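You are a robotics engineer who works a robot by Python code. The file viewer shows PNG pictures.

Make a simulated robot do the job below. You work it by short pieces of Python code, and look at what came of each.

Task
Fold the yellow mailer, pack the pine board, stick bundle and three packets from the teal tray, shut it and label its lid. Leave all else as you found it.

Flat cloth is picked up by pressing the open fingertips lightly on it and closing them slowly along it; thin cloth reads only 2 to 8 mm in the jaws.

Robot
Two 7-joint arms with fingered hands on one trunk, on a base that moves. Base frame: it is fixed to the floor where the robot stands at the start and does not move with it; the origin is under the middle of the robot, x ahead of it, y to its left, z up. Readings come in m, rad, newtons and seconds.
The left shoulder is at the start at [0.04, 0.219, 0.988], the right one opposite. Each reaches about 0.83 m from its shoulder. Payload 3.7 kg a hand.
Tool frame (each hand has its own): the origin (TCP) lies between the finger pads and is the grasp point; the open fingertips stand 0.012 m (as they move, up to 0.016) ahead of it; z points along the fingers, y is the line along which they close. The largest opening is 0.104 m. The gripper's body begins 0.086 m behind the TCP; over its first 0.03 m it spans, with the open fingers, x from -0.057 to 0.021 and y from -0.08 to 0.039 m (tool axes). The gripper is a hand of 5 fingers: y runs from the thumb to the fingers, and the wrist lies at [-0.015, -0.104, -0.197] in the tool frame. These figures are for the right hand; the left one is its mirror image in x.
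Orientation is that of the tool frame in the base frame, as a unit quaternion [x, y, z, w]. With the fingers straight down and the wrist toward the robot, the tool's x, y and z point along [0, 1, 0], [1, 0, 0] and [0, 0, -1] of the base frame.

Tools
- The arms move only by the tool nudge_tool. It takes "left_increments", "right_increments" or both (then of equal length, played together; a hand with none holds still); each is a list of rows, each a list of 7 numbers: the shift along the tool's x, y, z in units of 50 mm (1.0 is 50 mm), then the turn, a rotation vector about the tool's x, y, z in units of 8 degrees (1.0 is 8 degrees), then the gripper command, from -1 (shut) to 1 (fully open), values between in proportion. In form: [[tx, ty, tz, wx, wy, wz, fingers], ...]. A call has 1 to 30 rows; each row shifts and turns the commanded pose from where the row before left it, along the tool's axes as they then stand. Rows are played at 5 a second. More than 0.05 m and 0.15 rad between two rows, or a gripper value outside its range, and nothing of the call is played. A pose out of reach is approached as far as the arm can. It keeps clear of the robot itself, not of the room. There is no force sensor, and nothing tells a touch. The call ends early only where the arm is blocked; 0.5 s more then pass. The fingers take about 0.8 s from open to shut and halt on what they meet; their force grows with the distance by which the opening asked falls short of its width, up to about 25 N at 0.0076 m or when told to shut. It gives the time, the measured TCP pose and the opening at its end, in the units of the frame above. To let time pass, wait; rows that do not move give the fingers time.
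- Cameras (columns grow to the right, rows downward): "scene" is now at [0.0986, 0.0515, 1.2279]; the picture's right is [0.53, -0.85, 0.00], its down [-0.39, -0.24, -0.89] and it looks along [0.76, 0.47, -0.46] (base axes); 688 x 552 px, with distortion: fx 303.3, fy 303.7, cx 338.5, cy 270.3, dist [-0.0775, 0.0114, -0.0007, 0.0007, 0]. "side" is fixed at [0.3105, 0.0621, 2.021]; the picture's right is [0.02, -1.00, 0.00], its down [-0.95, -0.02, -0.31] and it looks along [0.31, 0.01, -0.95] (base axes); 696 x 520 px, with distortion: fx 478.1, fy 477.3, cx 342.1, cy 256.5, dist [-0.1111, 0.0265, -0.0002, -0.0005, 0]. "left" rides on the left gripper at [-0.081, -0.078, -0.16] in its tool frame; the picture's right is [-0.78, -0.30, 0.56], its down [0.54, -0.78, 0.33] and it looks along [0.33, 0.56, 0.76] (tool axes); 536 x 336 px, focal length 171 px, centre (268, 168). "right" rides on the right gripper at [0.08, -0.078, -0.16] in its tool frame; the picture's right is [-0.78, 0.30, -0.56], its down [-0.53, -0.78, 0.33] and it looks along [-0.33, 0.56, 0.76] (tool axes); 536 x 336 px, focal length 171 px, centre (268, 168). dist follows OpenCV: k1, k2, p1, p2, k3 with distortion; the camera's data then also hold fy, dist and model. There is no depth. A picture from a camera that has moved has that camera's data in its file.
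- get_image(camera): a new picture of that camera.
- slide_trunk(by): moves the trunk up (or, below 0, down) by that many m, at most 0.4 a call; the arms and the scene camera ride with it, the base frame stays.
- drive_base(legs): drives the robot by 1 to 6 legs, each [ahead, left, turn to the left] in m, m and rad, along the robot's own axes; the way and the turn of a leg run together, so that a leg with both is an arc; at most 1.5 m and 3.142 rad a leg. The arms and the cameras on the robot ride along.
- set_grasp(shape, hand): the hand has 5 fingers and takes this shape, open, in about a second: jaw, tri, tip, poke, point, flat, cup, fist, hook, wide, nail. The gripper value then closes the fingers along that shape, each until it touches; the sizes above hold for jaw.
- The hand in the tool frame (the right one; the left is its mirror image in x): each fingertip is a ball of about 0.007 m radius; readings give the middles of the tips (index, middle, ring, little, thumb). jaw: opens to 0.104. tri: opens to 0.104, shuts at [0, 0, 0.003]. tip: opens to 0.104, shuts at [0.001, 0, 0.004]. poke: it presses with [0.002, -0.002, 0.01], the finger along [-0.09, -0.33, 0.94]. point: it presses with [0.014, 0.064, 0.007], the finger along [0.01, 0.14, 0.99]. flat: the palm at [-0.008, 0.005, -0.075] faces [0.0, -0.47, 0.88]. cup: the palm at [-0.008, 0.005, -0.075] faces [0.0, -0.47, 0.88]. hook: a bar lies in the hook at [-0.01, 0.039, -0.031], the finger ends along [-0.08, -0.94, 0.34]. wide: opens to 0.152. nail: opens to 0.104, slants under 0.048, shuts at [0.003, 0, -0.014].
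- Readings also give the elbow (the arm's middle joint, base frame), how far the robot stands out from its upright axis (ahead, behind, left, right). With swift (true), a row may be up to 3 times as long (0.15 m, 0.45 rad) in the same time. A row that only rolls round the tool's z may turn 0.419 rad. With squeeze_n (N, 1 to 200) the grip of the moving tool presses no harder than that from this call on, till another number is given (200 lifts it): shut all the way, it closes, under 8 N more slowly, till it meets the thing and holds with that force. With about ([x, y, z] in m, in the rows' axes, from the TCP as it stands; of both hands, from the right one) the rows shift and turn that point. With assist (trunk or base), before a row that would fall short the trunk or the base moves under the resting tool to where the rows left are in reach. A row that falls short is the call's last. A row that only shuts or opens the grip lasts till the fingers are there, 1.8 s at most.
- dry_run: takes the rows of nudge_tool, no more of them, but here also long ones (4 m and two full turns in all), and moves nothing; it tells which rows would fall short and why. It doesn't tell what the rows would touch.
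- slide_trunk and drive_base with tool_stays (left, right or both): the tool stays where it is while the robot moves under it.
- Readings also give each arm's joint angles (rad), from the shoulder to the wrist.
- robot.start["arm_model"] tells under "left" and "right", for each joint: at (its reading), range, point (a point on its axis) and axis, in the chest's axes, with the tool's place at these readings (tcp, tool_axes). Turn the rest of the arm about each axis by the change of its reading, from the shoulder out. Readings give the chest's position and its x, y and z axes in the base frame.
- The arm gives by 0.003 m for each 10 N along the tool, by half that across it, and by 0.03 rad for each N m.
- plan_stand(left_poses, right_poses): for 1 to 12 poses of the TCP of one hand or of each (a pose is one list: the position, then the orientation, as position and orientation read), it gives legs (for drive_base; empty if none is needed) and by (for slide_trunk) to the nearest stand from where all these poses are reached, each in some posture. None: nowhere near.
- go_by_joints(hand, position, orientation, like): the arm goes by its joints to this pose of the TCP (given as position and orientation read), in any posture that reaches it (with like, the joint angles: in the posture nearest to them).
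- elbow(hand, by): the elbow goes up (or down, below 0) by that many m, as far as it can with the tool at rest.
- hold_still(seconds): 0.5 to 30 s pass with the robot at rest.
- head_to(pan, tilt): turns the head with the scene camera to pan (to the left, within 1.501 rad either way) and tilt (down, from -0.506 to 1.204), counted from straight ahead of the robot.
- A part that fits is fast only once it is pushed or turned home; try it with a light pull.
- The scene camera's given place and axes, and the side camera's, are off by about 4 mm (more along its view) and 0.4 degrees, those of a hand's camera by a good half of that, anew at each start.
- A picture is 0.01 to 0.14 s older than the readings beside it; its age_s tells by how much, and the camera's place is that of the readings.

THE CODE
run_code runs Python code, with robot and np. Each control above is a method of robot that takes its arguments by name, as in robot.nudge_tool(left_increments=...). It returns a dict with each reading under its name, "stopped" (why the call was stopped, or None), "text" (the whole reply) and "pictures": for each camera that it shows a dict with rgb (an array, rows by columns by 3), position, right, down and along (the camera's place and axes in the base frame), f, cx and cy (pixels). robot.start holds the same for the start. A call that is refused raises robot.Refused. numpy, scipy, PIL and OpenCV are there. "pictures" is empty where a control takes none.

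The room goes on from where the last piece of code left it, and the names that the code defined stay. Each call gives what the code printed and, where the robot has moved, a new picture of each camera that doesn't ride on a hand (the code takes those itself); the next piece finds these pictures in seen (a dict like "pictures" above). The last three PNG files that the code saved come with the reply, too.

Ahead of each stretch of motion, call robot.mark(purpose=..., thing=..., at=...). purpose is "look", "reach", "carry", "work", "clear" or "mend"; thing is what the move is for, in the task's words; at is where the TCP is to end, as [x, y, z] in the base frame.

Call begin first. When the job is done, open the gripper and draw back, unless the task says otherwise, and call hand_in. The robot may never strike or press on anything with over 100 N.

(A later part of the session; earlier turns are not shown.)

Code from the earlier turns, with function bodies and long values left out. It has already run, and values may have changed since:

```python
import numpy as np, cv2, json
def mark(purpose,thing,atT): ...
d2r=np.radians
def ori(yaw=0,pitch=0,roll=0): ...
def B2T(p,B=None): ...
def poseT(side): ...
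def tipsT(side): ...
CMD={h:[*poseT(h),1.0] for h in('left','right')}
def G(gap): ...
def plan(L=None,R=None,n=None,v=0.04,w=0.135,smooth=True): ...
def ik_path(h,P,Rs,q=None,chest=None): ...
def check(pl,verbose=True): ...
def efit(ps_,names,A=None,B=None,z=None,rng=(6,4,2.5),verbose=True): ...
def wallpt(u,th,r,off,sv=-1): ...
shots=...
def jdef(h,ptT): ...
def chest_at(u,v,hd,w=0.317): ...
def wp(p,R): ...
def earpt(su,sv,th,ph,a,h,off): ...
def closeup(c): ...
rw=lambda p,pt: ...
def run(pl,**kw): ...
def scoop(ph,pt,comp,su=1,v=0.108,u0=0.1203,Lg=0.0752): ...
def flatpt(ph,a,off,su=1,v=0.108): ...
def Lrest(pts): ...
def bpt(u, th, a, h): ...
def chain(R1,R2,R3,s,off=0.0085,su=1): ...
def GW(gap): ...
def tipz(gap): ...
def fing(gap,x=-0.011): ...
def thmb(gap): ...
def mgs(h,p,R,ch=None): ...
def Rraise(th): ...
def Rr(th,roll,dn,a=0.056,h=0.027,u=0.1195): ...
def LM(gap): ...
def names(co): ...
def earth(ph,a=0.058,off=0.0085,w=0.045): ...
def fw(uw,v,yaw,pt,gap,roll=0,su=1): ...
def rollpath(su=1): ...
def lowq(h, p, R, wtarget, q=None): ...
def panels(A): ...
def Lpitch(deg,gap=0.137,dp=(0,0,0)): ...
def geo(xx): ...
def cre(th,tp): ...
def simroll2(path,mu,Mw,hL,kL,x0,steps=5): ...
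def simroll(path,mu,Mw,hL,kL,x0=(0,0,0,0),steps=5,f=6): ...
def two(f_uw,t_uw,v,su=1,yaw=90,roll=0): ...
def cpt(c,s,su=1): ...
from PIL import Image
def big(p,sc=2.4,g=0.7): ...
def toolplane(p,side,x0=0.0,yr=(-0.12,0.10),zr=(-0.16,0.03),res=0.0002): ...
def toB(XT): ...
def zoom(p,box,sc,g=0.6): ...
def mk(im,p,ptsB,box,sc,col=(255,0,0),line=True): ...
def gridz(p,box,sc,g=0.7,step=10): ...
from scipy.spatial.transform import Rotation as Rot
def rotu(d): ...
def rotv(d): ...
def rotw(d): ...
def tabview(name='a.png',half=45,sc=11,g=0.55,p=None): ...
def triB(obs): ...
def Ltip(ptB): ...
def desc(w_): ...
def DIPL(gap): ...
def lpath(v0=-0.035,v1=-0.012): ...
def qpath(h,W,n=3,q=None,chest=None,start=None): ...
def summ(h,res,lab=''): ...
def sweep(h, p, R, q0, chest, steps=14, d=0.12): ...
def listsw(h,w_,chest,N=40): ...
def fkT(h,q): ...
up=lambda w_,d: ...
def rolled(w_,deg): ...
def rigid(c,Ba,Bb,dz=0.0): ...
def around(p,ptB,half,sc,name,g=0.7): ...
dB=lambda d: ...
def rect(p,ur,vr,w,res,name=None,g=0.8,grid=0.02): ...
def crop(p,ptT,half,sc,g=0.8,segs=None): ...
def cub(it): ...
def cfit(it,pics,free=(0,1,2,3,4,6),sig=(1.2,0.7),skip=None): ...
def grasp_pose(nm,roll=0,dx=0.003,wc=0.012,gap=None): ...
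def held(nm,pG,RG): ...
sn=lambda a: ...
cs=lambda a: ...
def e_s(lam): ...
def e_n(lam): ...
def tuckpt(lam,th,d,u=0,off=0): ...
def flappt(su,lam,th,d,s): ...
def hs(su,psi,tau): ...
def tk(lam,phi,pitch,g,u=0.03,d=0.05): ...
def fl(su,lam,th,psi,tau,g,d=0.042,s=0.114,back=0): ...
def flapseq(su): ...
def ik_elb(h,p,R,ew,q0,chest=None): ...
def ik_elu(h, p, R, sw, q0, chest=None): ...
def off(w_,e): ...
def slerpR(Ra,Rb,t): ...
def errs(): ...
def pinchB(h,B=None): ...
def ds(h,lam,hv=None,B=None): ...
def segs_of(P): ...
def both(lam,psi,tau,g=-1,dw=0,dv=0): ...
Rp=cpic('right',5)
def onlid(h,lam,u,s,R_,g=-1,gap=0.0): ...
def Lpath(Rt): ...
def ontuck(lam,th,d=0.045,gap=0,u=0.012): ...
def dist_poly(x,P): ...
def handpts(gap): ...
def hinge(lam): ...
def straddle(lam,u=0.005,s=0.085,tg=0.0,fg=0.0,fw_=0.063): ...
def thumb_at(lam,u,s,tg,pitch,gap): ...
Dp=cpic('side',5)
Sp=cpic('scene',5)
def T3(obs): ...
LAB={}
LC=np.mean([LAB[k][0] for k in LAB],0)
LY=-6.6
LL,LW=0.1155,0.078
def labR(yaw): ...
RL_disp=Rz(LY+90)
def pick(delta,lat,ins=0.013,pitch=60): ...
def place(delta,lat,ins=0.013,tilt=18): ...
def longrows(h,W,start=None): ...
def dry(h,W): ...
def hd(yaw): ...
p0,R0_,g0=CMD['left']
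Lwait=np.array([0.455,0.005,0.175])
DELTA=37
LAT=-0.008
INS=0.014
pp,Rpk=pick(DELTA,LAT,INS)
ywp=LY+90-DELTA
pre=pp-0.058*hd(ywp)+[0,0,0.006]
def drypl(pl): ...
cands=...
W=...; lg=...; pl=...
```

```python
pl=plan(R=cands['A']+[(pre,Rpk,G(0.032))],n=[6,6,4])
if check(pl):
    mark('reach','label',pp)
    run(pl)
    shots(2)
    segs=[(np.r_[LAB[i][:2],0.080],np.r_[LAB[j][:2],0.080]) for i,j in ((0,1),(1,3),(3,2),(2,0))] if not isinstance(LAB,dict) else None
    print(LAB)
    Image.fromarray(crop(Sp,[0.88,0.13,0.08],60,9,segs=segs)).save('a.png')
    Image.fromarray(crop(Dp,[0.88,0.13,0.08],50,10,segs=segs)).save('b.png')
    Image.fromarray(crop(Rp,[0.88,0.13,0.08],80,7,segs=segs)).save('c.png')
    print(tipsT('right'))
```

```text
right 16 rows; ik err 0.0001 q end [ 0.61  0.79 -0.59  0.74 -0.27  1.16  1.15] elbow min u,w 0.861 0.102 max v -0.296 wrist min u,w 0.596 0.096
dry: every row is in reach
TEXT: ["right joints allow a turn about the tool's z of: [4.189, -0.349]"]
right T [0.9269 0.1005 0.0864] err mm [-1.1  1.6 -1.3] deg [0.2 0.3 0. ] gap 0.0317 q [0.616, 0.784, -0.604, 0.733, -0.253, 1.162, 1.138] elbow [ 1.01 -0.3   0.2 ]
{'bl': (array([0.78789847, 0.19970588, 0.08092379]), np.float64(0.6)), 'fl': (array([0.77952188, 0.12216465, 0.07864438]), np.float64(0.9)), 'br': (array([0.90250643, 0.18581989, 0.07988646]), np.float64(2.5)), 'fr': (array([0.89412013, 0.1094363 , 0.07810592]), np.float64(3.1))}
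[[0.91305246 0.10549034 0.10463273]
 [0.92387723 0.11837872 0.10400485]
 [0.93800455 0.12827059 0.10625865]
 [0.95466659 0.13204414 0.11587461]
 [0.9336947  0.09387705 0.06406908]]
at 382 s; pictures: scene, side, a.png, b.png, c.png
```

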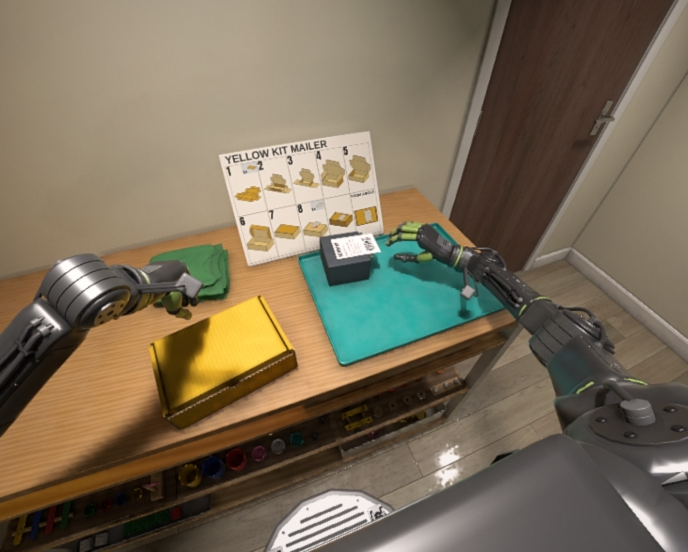

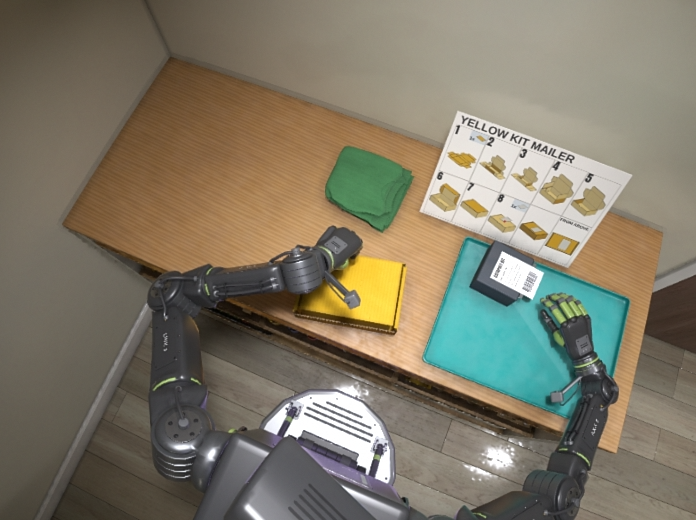

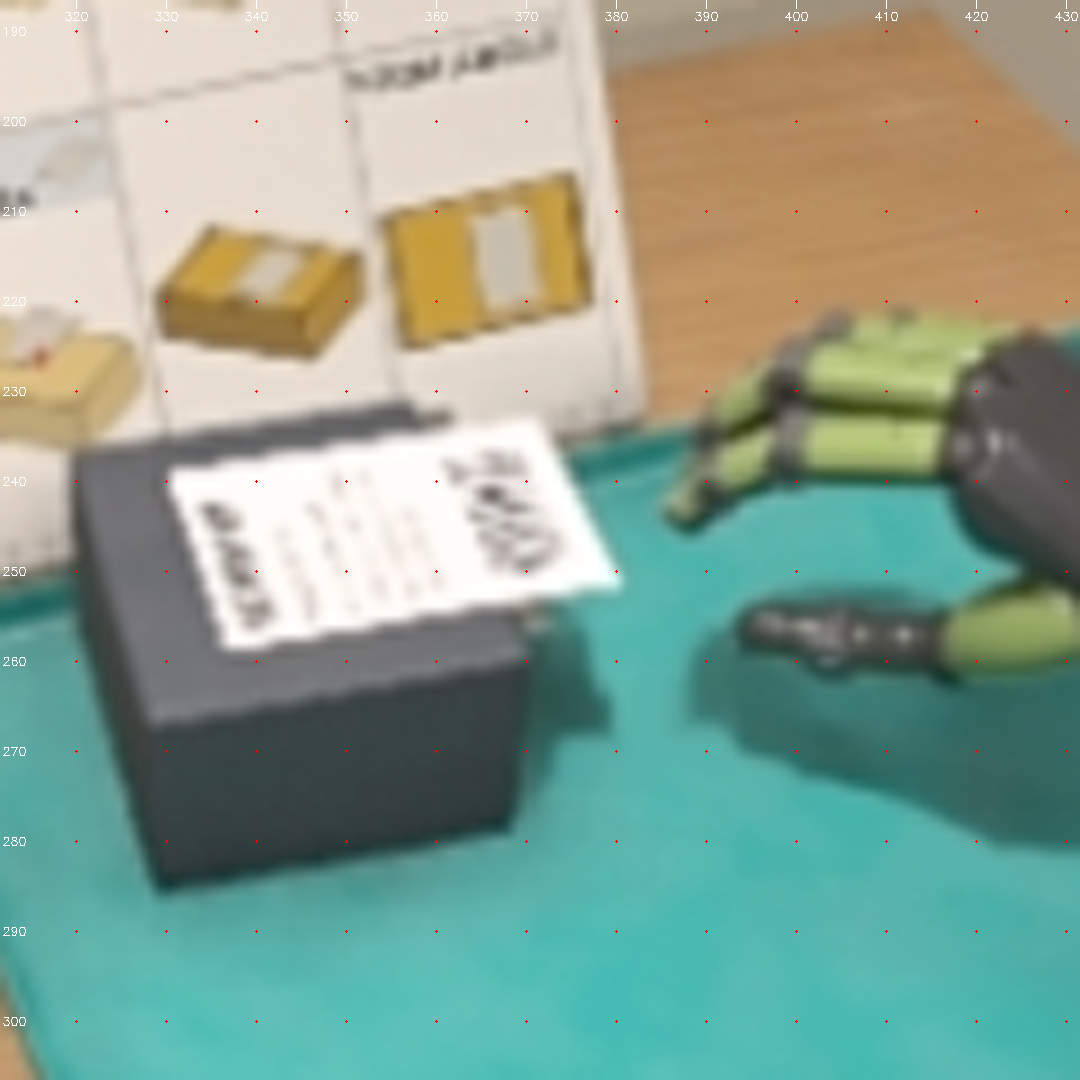

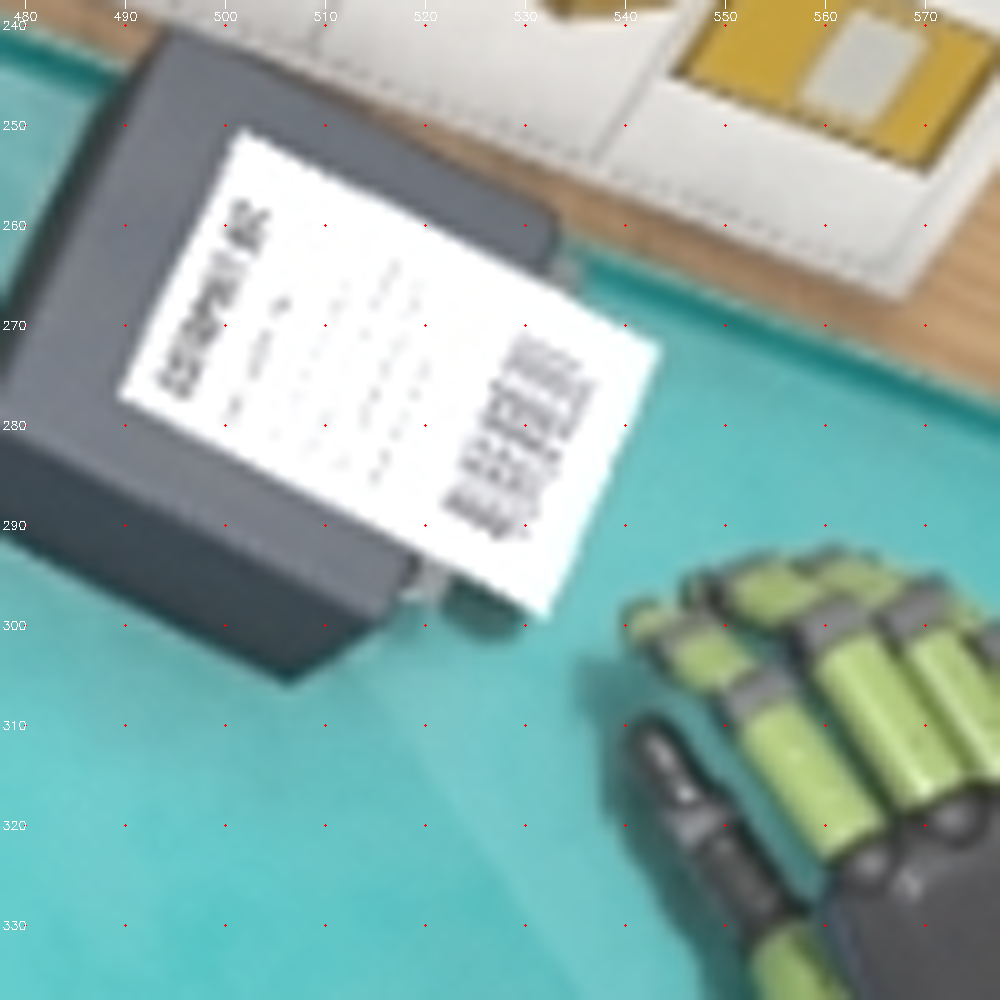

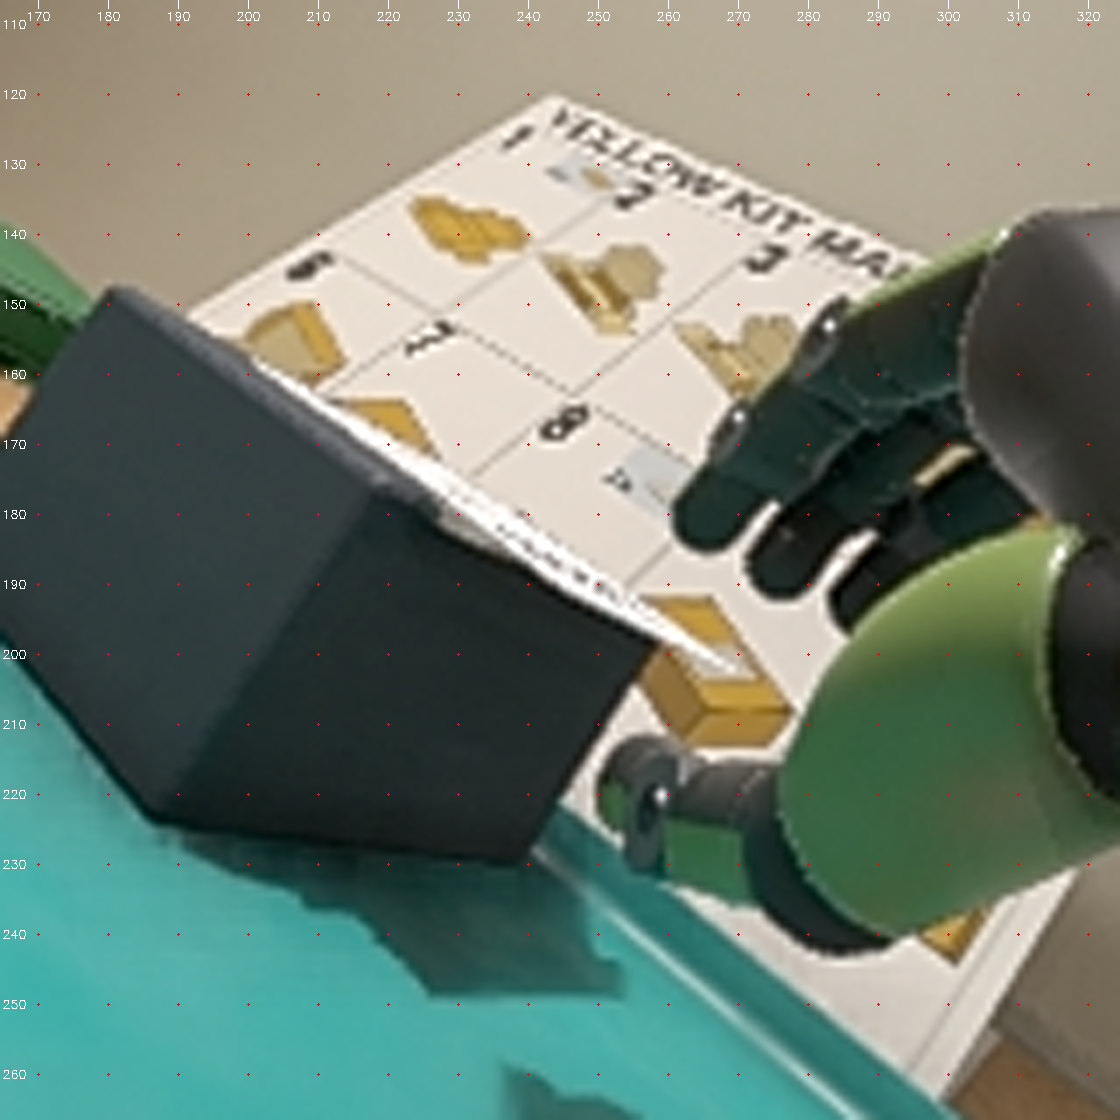

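```python
def outline(C): return [(C[i],C[(i+1)%len(C)]) for i in range(len(C))]
LB=[np.r_[LAB[k][0][:2],0.0797] for k in ('bl','br','fr','fl')]
def cross(p,s=0.002): return [(p-[s,0,0],p+[s,0,0]),(p-[0,s,0],p+[0,s,0]),(p-[0,0,s],p+[0,0,s])]
segs=outline(LB)+sum([cross(t_) for t_ in tipsT('right')],[])
Image.fromarray(crop(Sp,[0.88,0.13,0.08],45,12,segs=segs)).save('a.png')
Image.fromarray(crop(Dp,[0.88,0.13,0.08],45,12,segs=segs)).save('b.png')
Image.fromarray(crop(Rp,[0.88,0.13,0.08],50,11,segs=segs,g=1.2)).save('c.png')
```

```text
at 382 s; pictures: a.png, b.png, c.png
```

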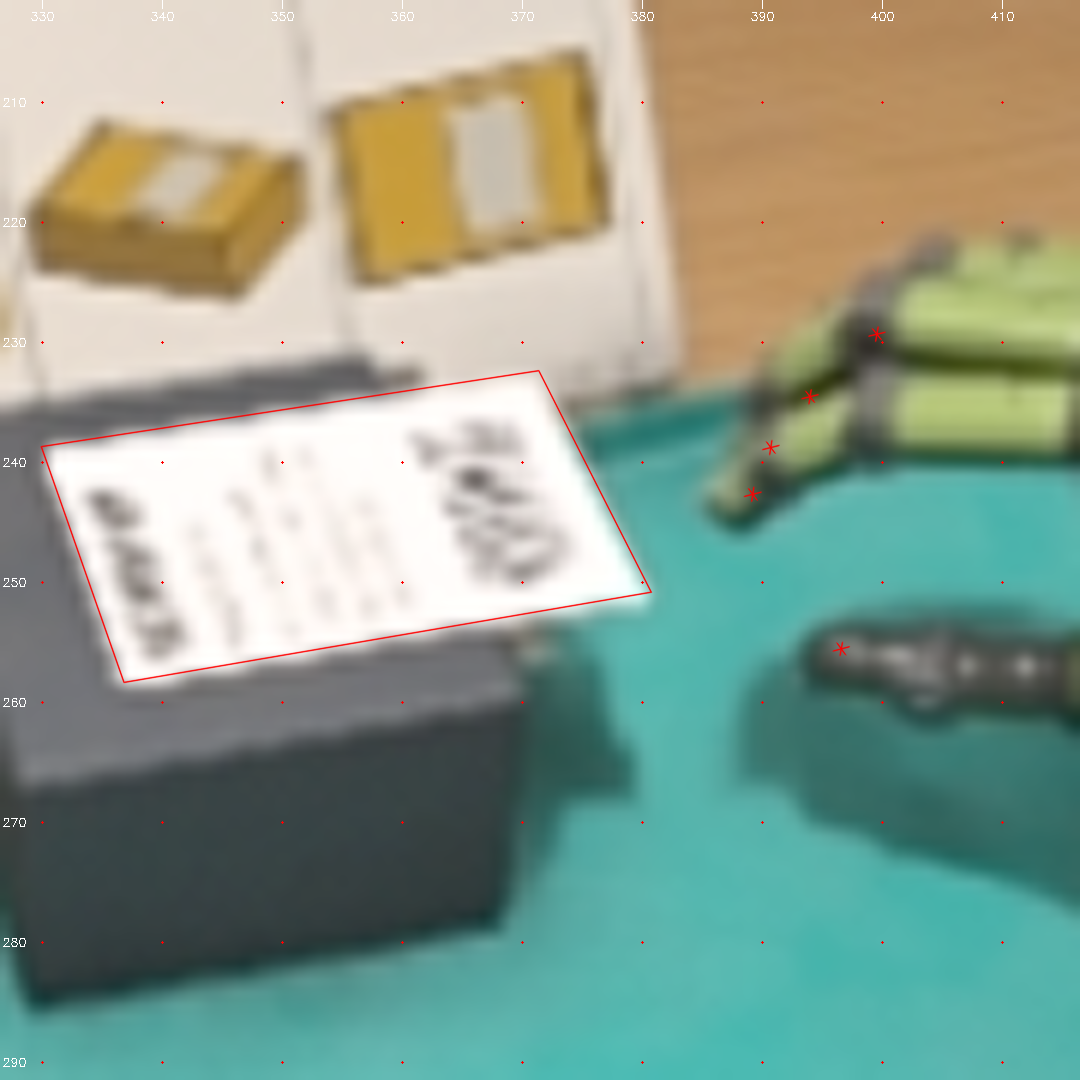

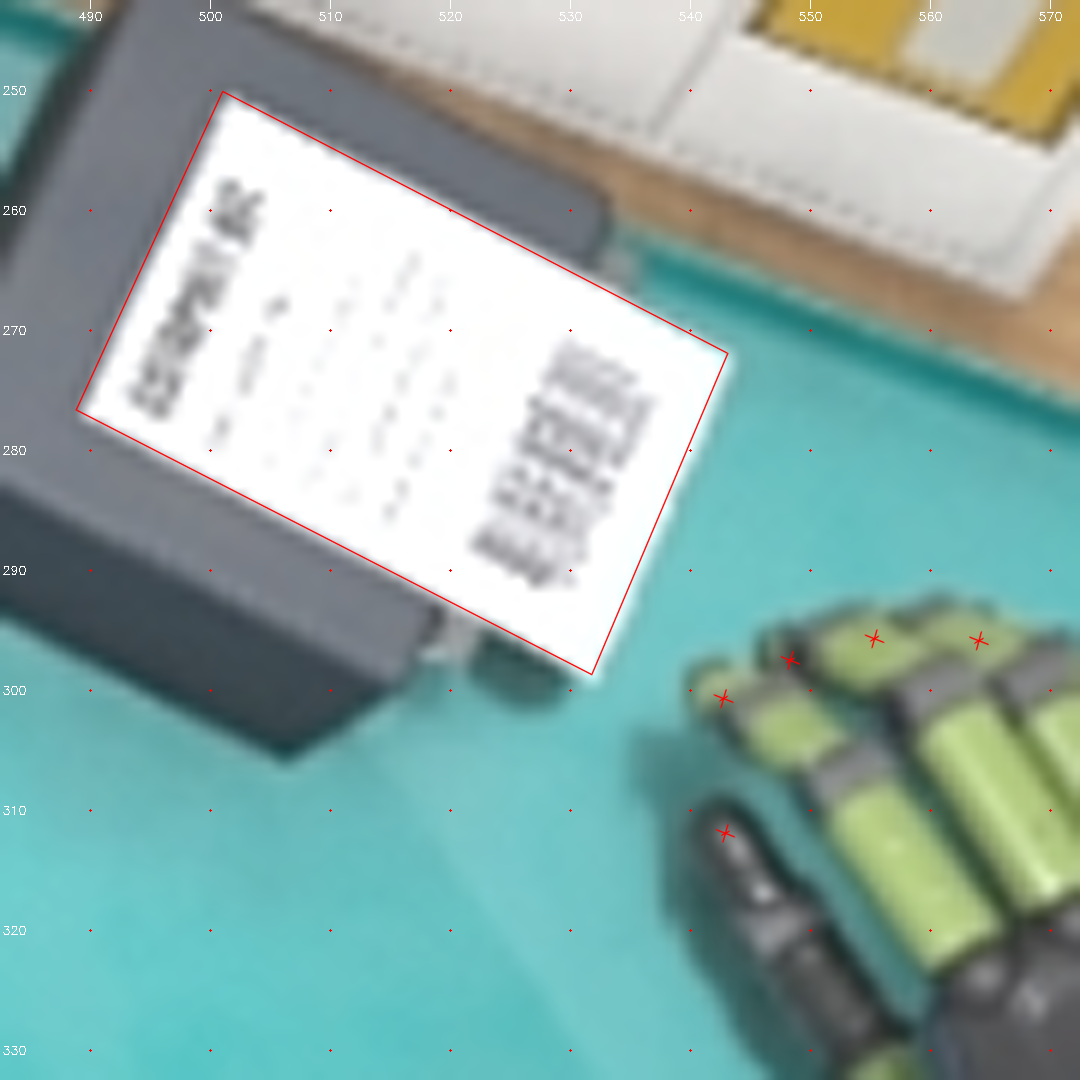

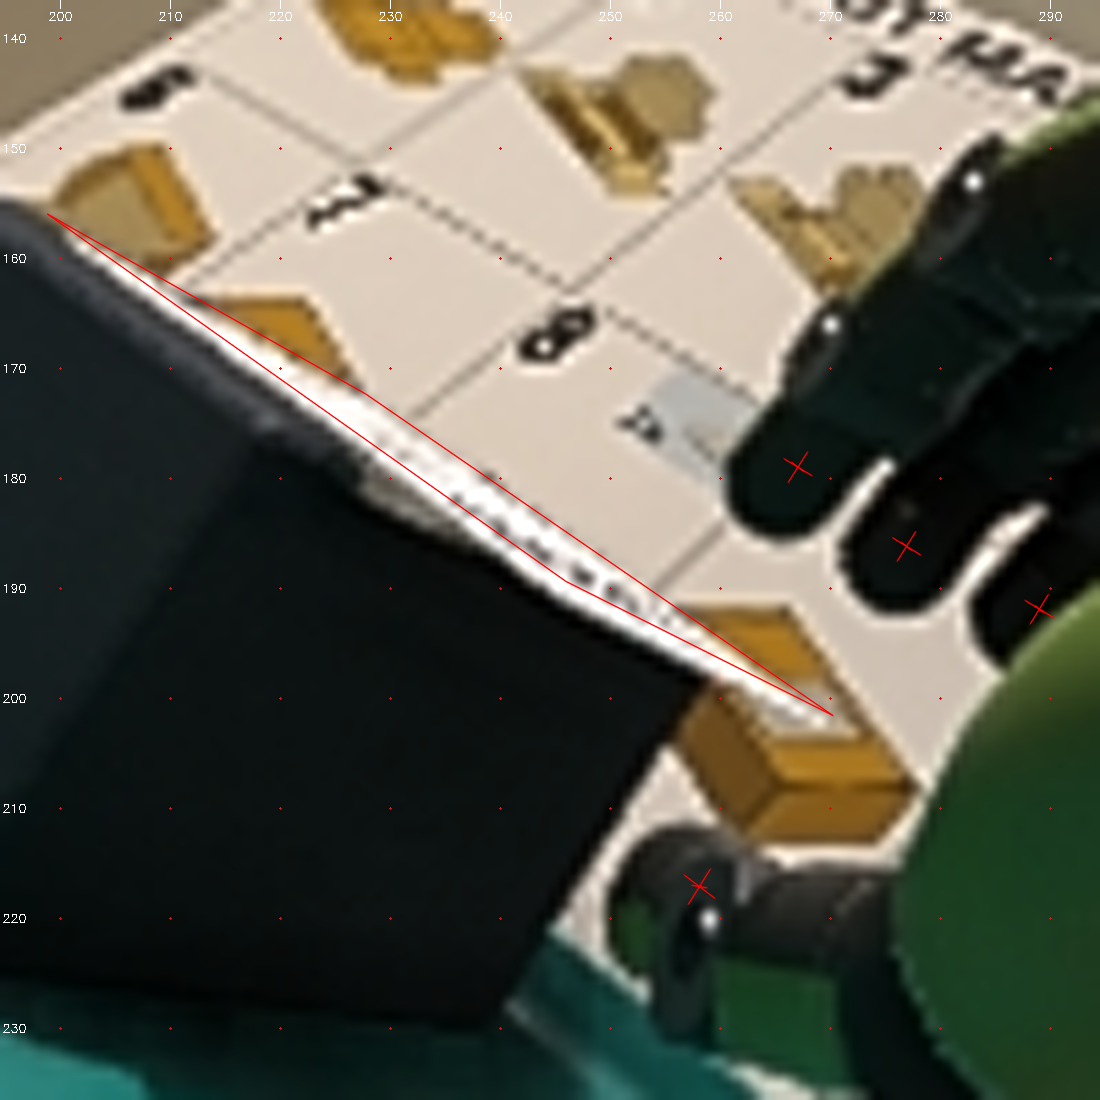

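```python
ptg=pp+np.array([0.0005,-0.001,0.0])
pl=plan(R=[(ptg+(-0.022)*hd(ywp)+[0,0,0.0025],Rpk,G(0.028)),(ptg,Rpk,G(0.018))],n=[2,2])
if check(pl):
    run(pl,squeeze_n=8)
    shots(2)
    segs=outline(LB)+sum([cross(t_) for t_ in tipsT('right')],[])
    Image.fromarray(crop(Sp,[0.88,0.13,0.08],45,12,segs=segs)).save('a.png')
    Image.fromarray(crop(Dp,[0.88,0.13,0.08],45,12,segs=segs)).save('b.png')
    Image.fromarray(crop(Rp,[0.88,0.13,0.08],60,9,segs=segs,g=0.8)).save('c.png')
    print(((tipsT('right')-LC)@RL_disp+[0,LL/2,0]).round(4))
```

```text
right 4 rows; ik err 0.0001 q end [ 0.72  0.66 -0.65  0.64 -0.3   1.12  1.13] elbow min u,w 0.981 0.197 max v -0.267 wrist min u,w 1.059 0.09
dry: every row is in reach
TEXT: ["right joints allow a turn about the tool's z of: [3.84, -0.175]"]
right T [0.8881 0.1386 0.08  ] err mm [ 1.5  0.7 -1.7] deg [0.2 0.3 0. ] gap 0.0227 q [0.733, 0.654, -0.648, 0.6, -0.304, 1.145, 1.119] elbow [ 0.97 -0.27  0.2 ]
[[-0.0084  0.0214  0.0141]
 [ 0.0059  0.0124  0.0137]
 [ 0.0166 -0.0006  0.0157]
 [ 0.0219 -0.0182  0.0219]
 [-0.013   0.0055 -0.0145]]
at 384 s; pictures: scene, side, a.png, b.png, c.png
```

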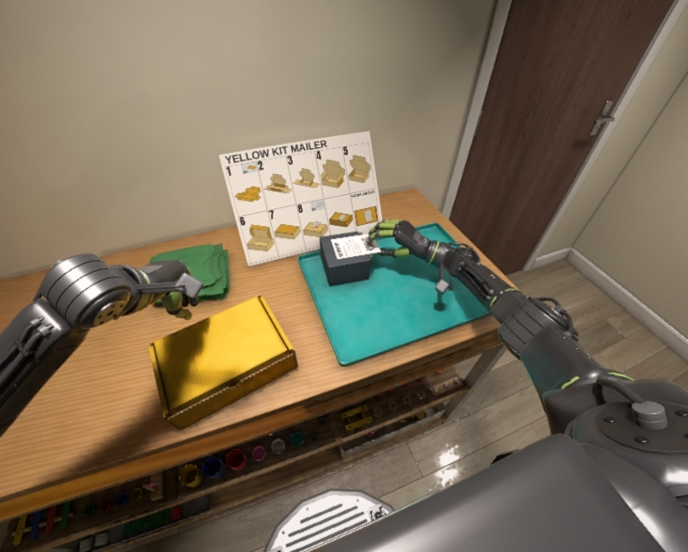

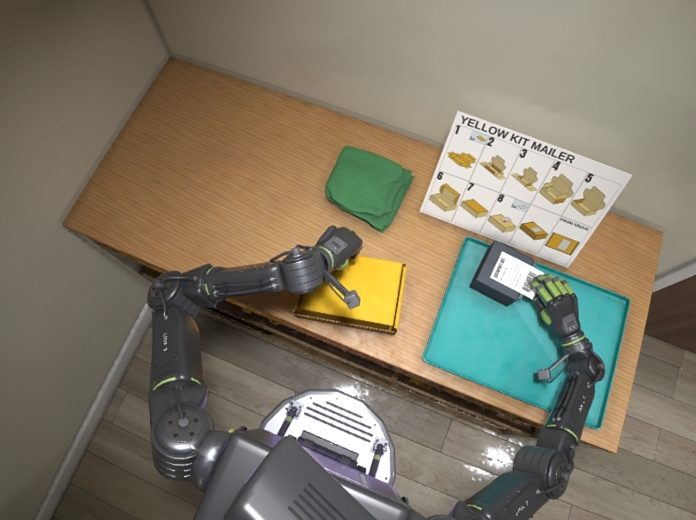

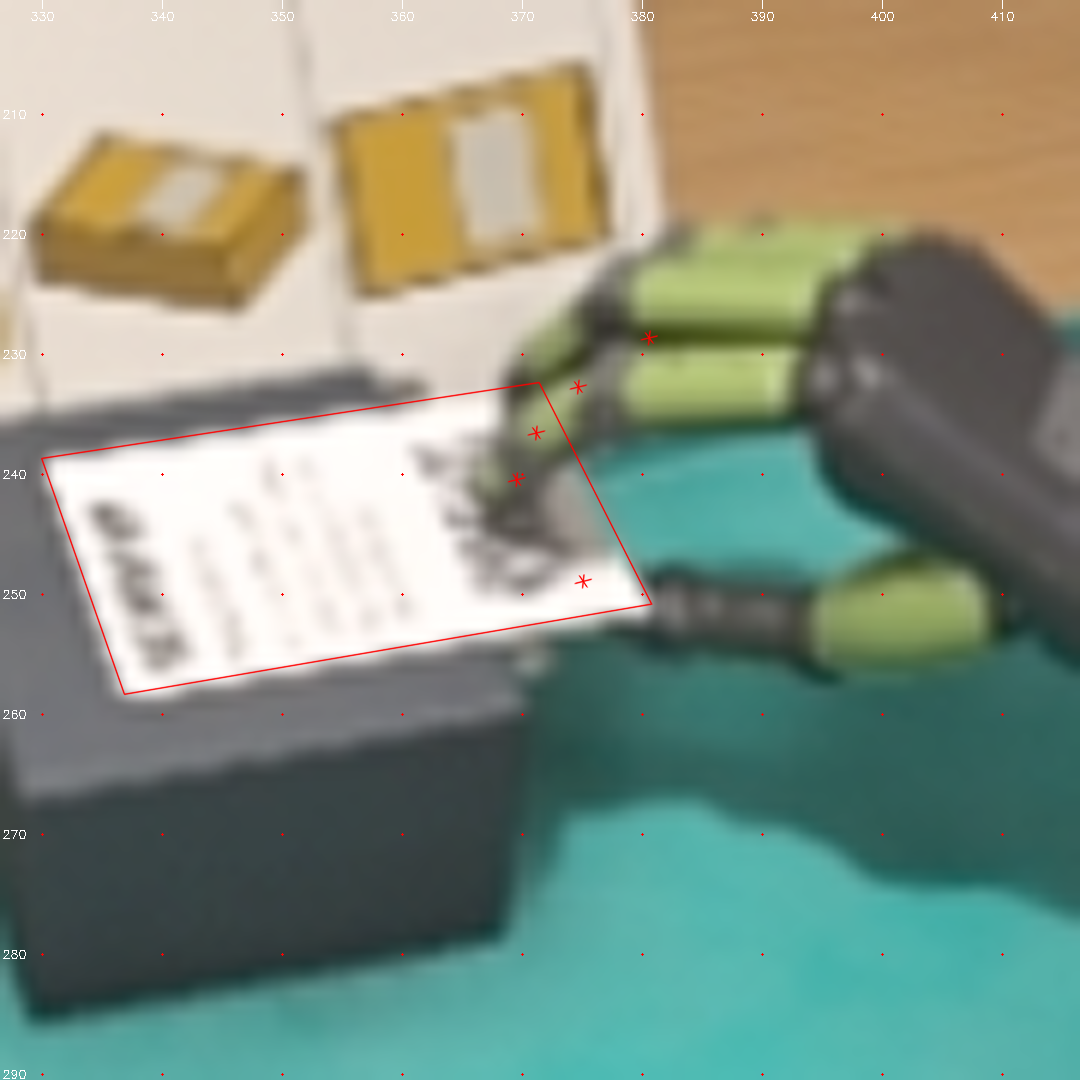

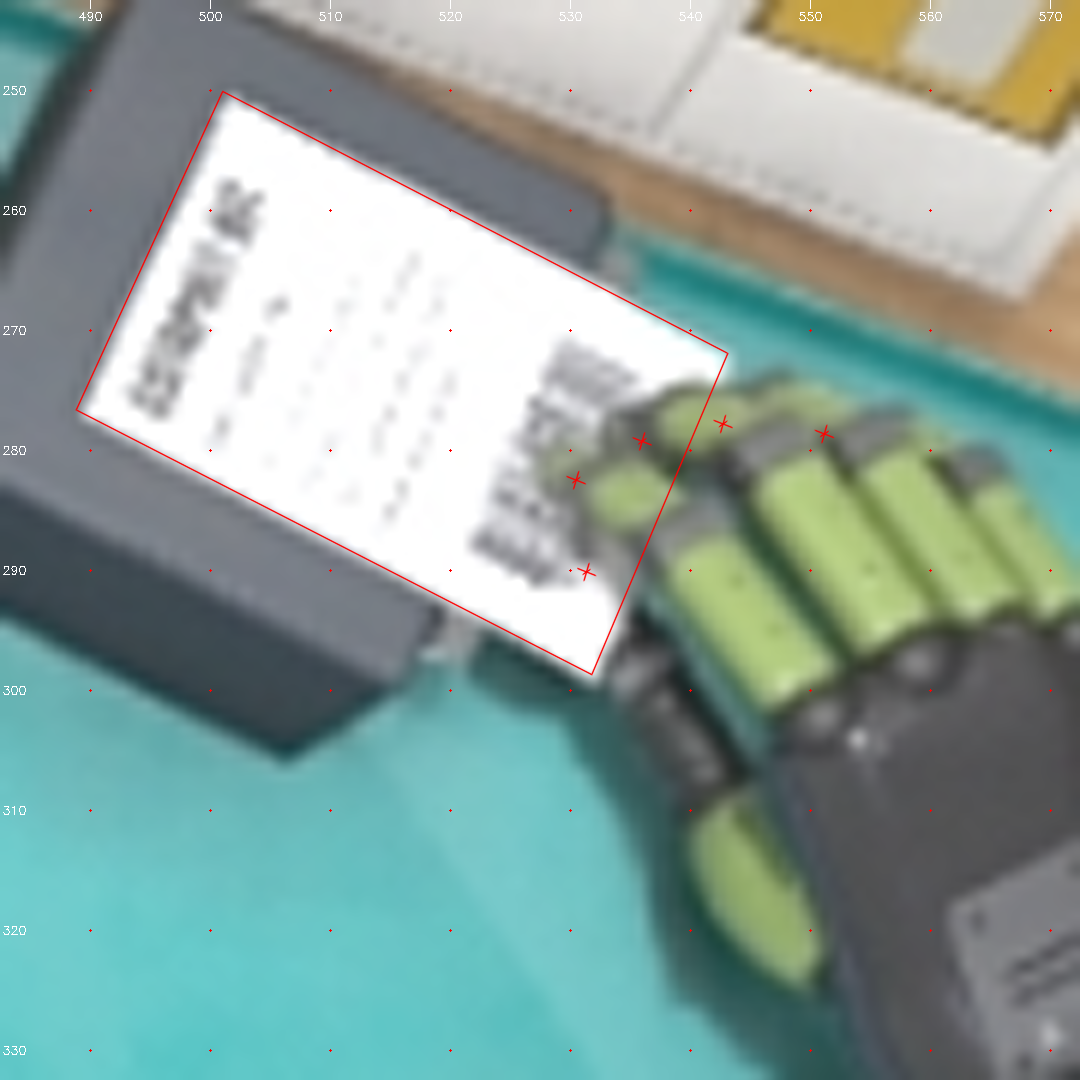

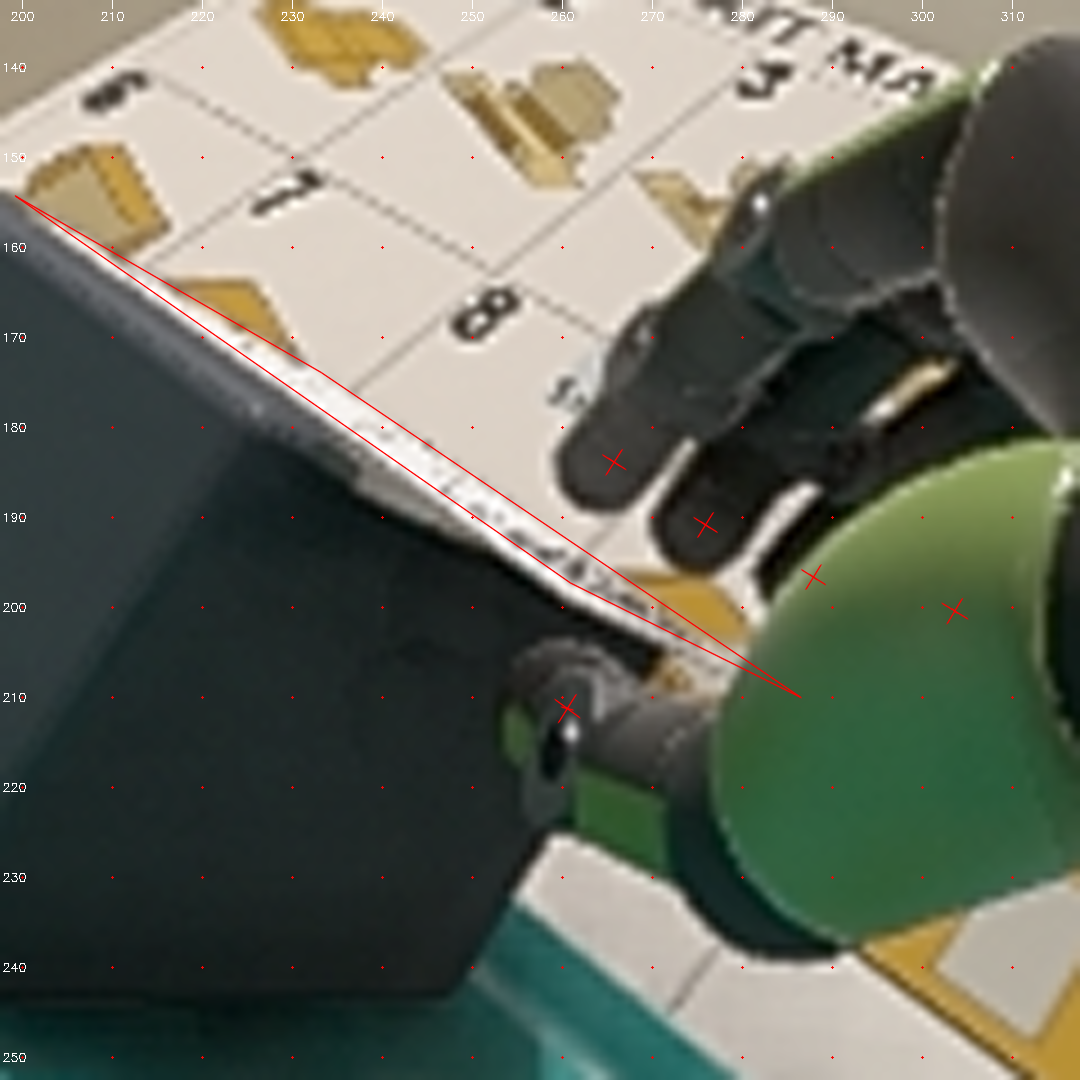

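```python
inw=RL_disp[:,1]
p1=CMD['right'][0]+0.0045*inw+[0,0,0.002]
pl=plan(R=[(p1,Rpk,G(0.006)),(p1,Rpk,-1.0)],n=[2,1],smooth=False)
if check(pl):
    run(pl,squeeze_n=8)
    shots(2)
    segs=outline(LB)+sum([cross(t_) for t_ in tipsT('right')],[])
    Image.fromarray(crop(Sp,[0.86,0.13,0.08],45,12,segs=segs)).save('a.png')
    Image.fromarray(crop(Dp,[0.86,0.13,0.08],45,12,segs=segs)).save('b.png')
    Image.fromarray(crop(Rp,[0.88,0.13,0.08],60,9,segs=segs,g=0.8)).save('c.png')
    print(((tipsT('right')-LC)@RL_disp+[0,LL/2,0]).round(4))
    p_,R_=poseT('right'); print(((tipsT('right')-p_)@R_).round(4))
```

```text
right 3 rows; ik err 0.0001 q end [ 0.71  0.67 -0.65  0.67 -0.3   1.1   1.13] elbow min u,w 0.981 0.197 max v -0.267 wrist min u,w 1.054 0.09
dry: every row is in reach
TEXT: ["right joints allow a turn about the tool's z of: [3.84, -0.175]"]
right T [0.8837 0.1392 0.0821] err mm [ 1.6  0.8 -1.6] deg [ 0.2  0.2 -0.1] gap 0.0013 q [0.726, 0.654, -0.648, 0.625, -0.302, 1.124, 1.121] elbow [ 0.98 -0.26  0.2 ]
[[-0.0109  0.0227  0.0061]
 [ 0.0039  0.0127  0.0072]
 [ 0.0147  0.0001  0.0079]
 [ 0.0193 -0.0195  0.0123]
 [-0.01    0.0123 -0.0055]]
[[ 0.0062  0.0065  0.004 ]
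 [-0.0116  0.008   0.0043]
 [-0.0279  0.0068  0.0009]
 [-0.0434  0.0043 -0.0125]
 [-0.0008 -0.0074  0.003 ]]
at 386 s; pictures: scene, side, a.png, b.png, c.png
```

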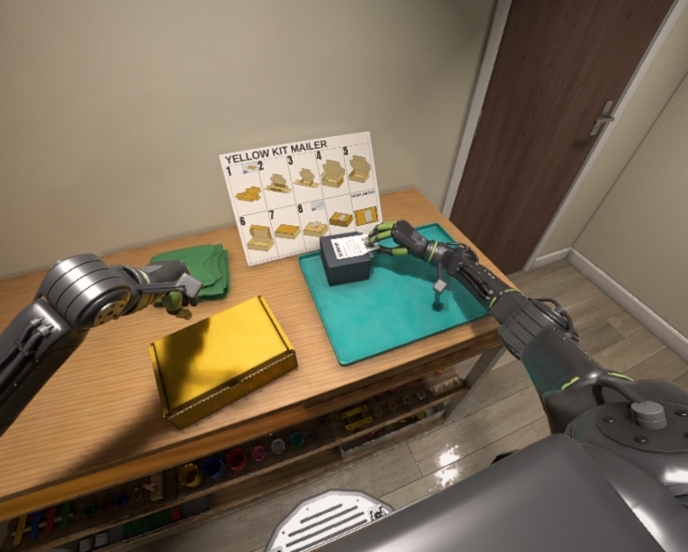

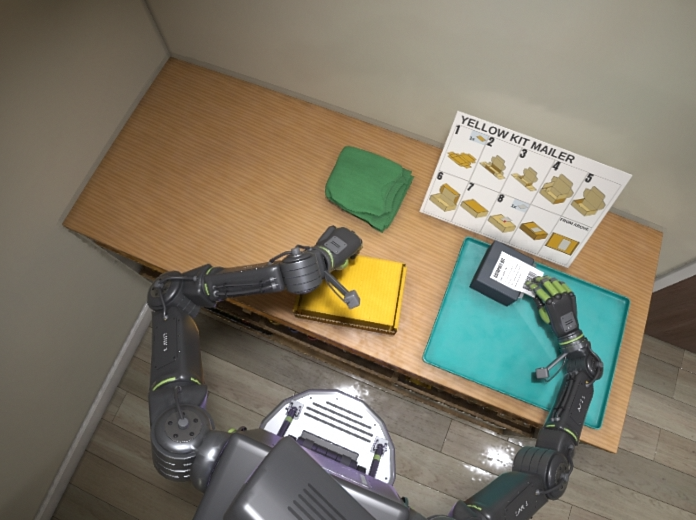

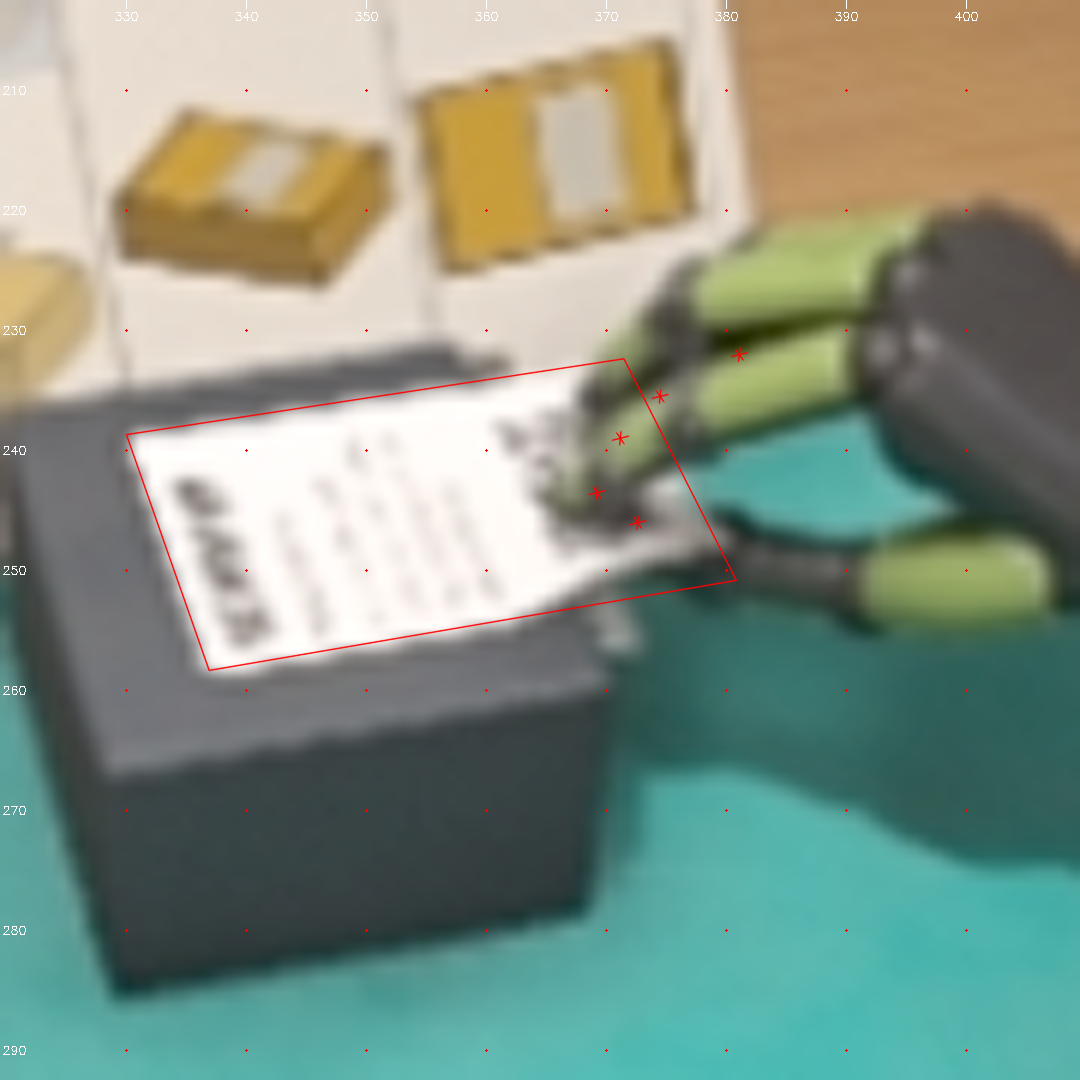

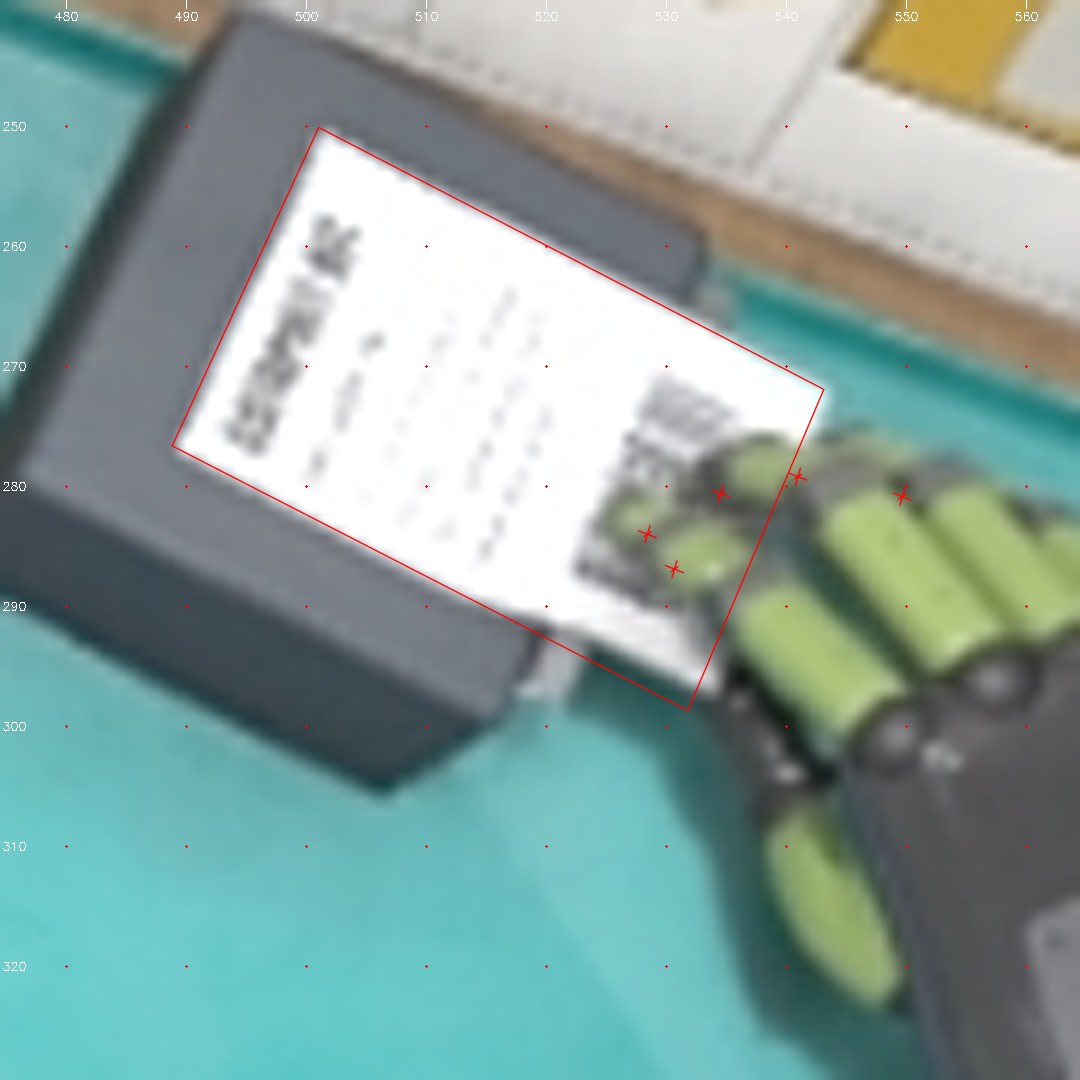

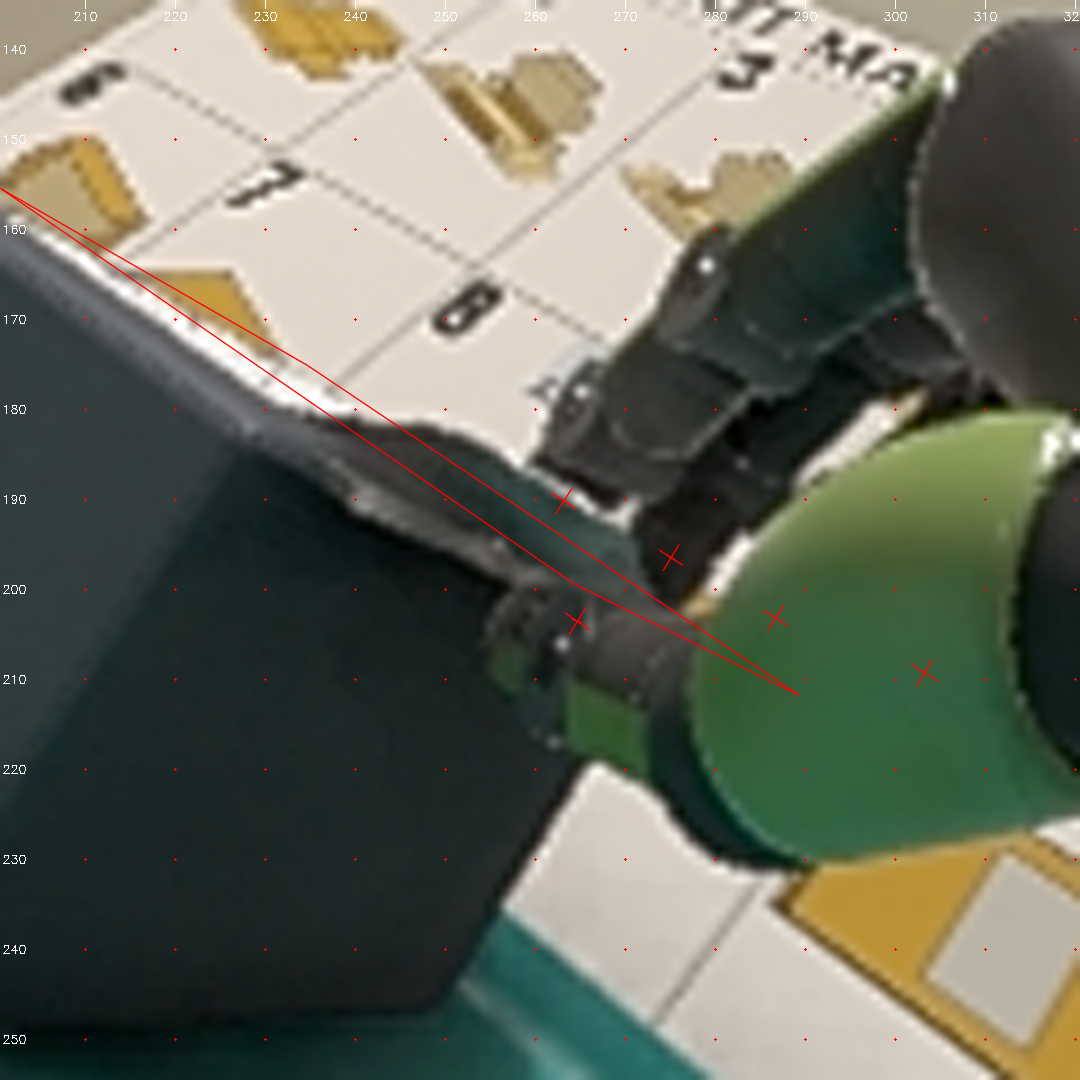

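```python
PK0=CMD['right'][0].copy()
th=d2r(52); pdir=inw*(1-np.cos(th))+np.array([0,0,np.sin(th)])
p2=PK0+0.048*pdir
pl=plan(R=[(p2,Rpk,-1.0)],n=[5])
if check(pl):
    mark('work','label (peel it off the dispenser)',PK0+0.11*pdir)
    run(pl,squeeze_n=8)
    shots(2)
    segs=outline(LB)+sum([cross(t_) for t_ in tipsT('right')],[])
    Image.fromarray(crop(Sp,[0.85,0.13,0.09],45,12,segs=segs)).save('a.png')
    Image.fromarray(crop(Dp,[0.85,0.13,0.09],45,12,segs=segs)).save('b.png')
    Image.fromarray(crop(Rp,[0.85,0.14,0.10],70,8,segs=segs,g=0.7)).save('c.png')
    p_,R_=poseT('right'); print(((tipsT('right')-p_)@R_).round(4))
```

```text
right 5 rows; ik err 0.0001 q end [ 0.68  0.74 -0.65  0.91 -0.3   0.93  1.21] elbow min u,w 0.982 0.197 max v -0.269 wrist min u,w 1.036 0.092
dry: every row is in reach
TEXT: ["right joints allow a turn about the tool's z of: [4.189, -0.524]"]
right T [0.8641 0.1411 0.1231] err mm [0.3 0.6 1.6] deg [ 0.3  0.2 -0.1] gap 0.0 q [0.674, 0.745, -0.641, 0.909, -0.291, 0.939, 1.206] elbow [ 1.   -0.28  0.2 ]
[[ 0.0048  0.0055  0.0035]
 [-0.0109  0.0045  0.0035]
 [-0.0264  0.0046 -0.0005]
 [-0.0434  0.0043 -0.0125]
 [-0.0004 -0.0058  0.0023]]
at 387 s; pictures: scene, side, a.png, b.png, c.png
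```

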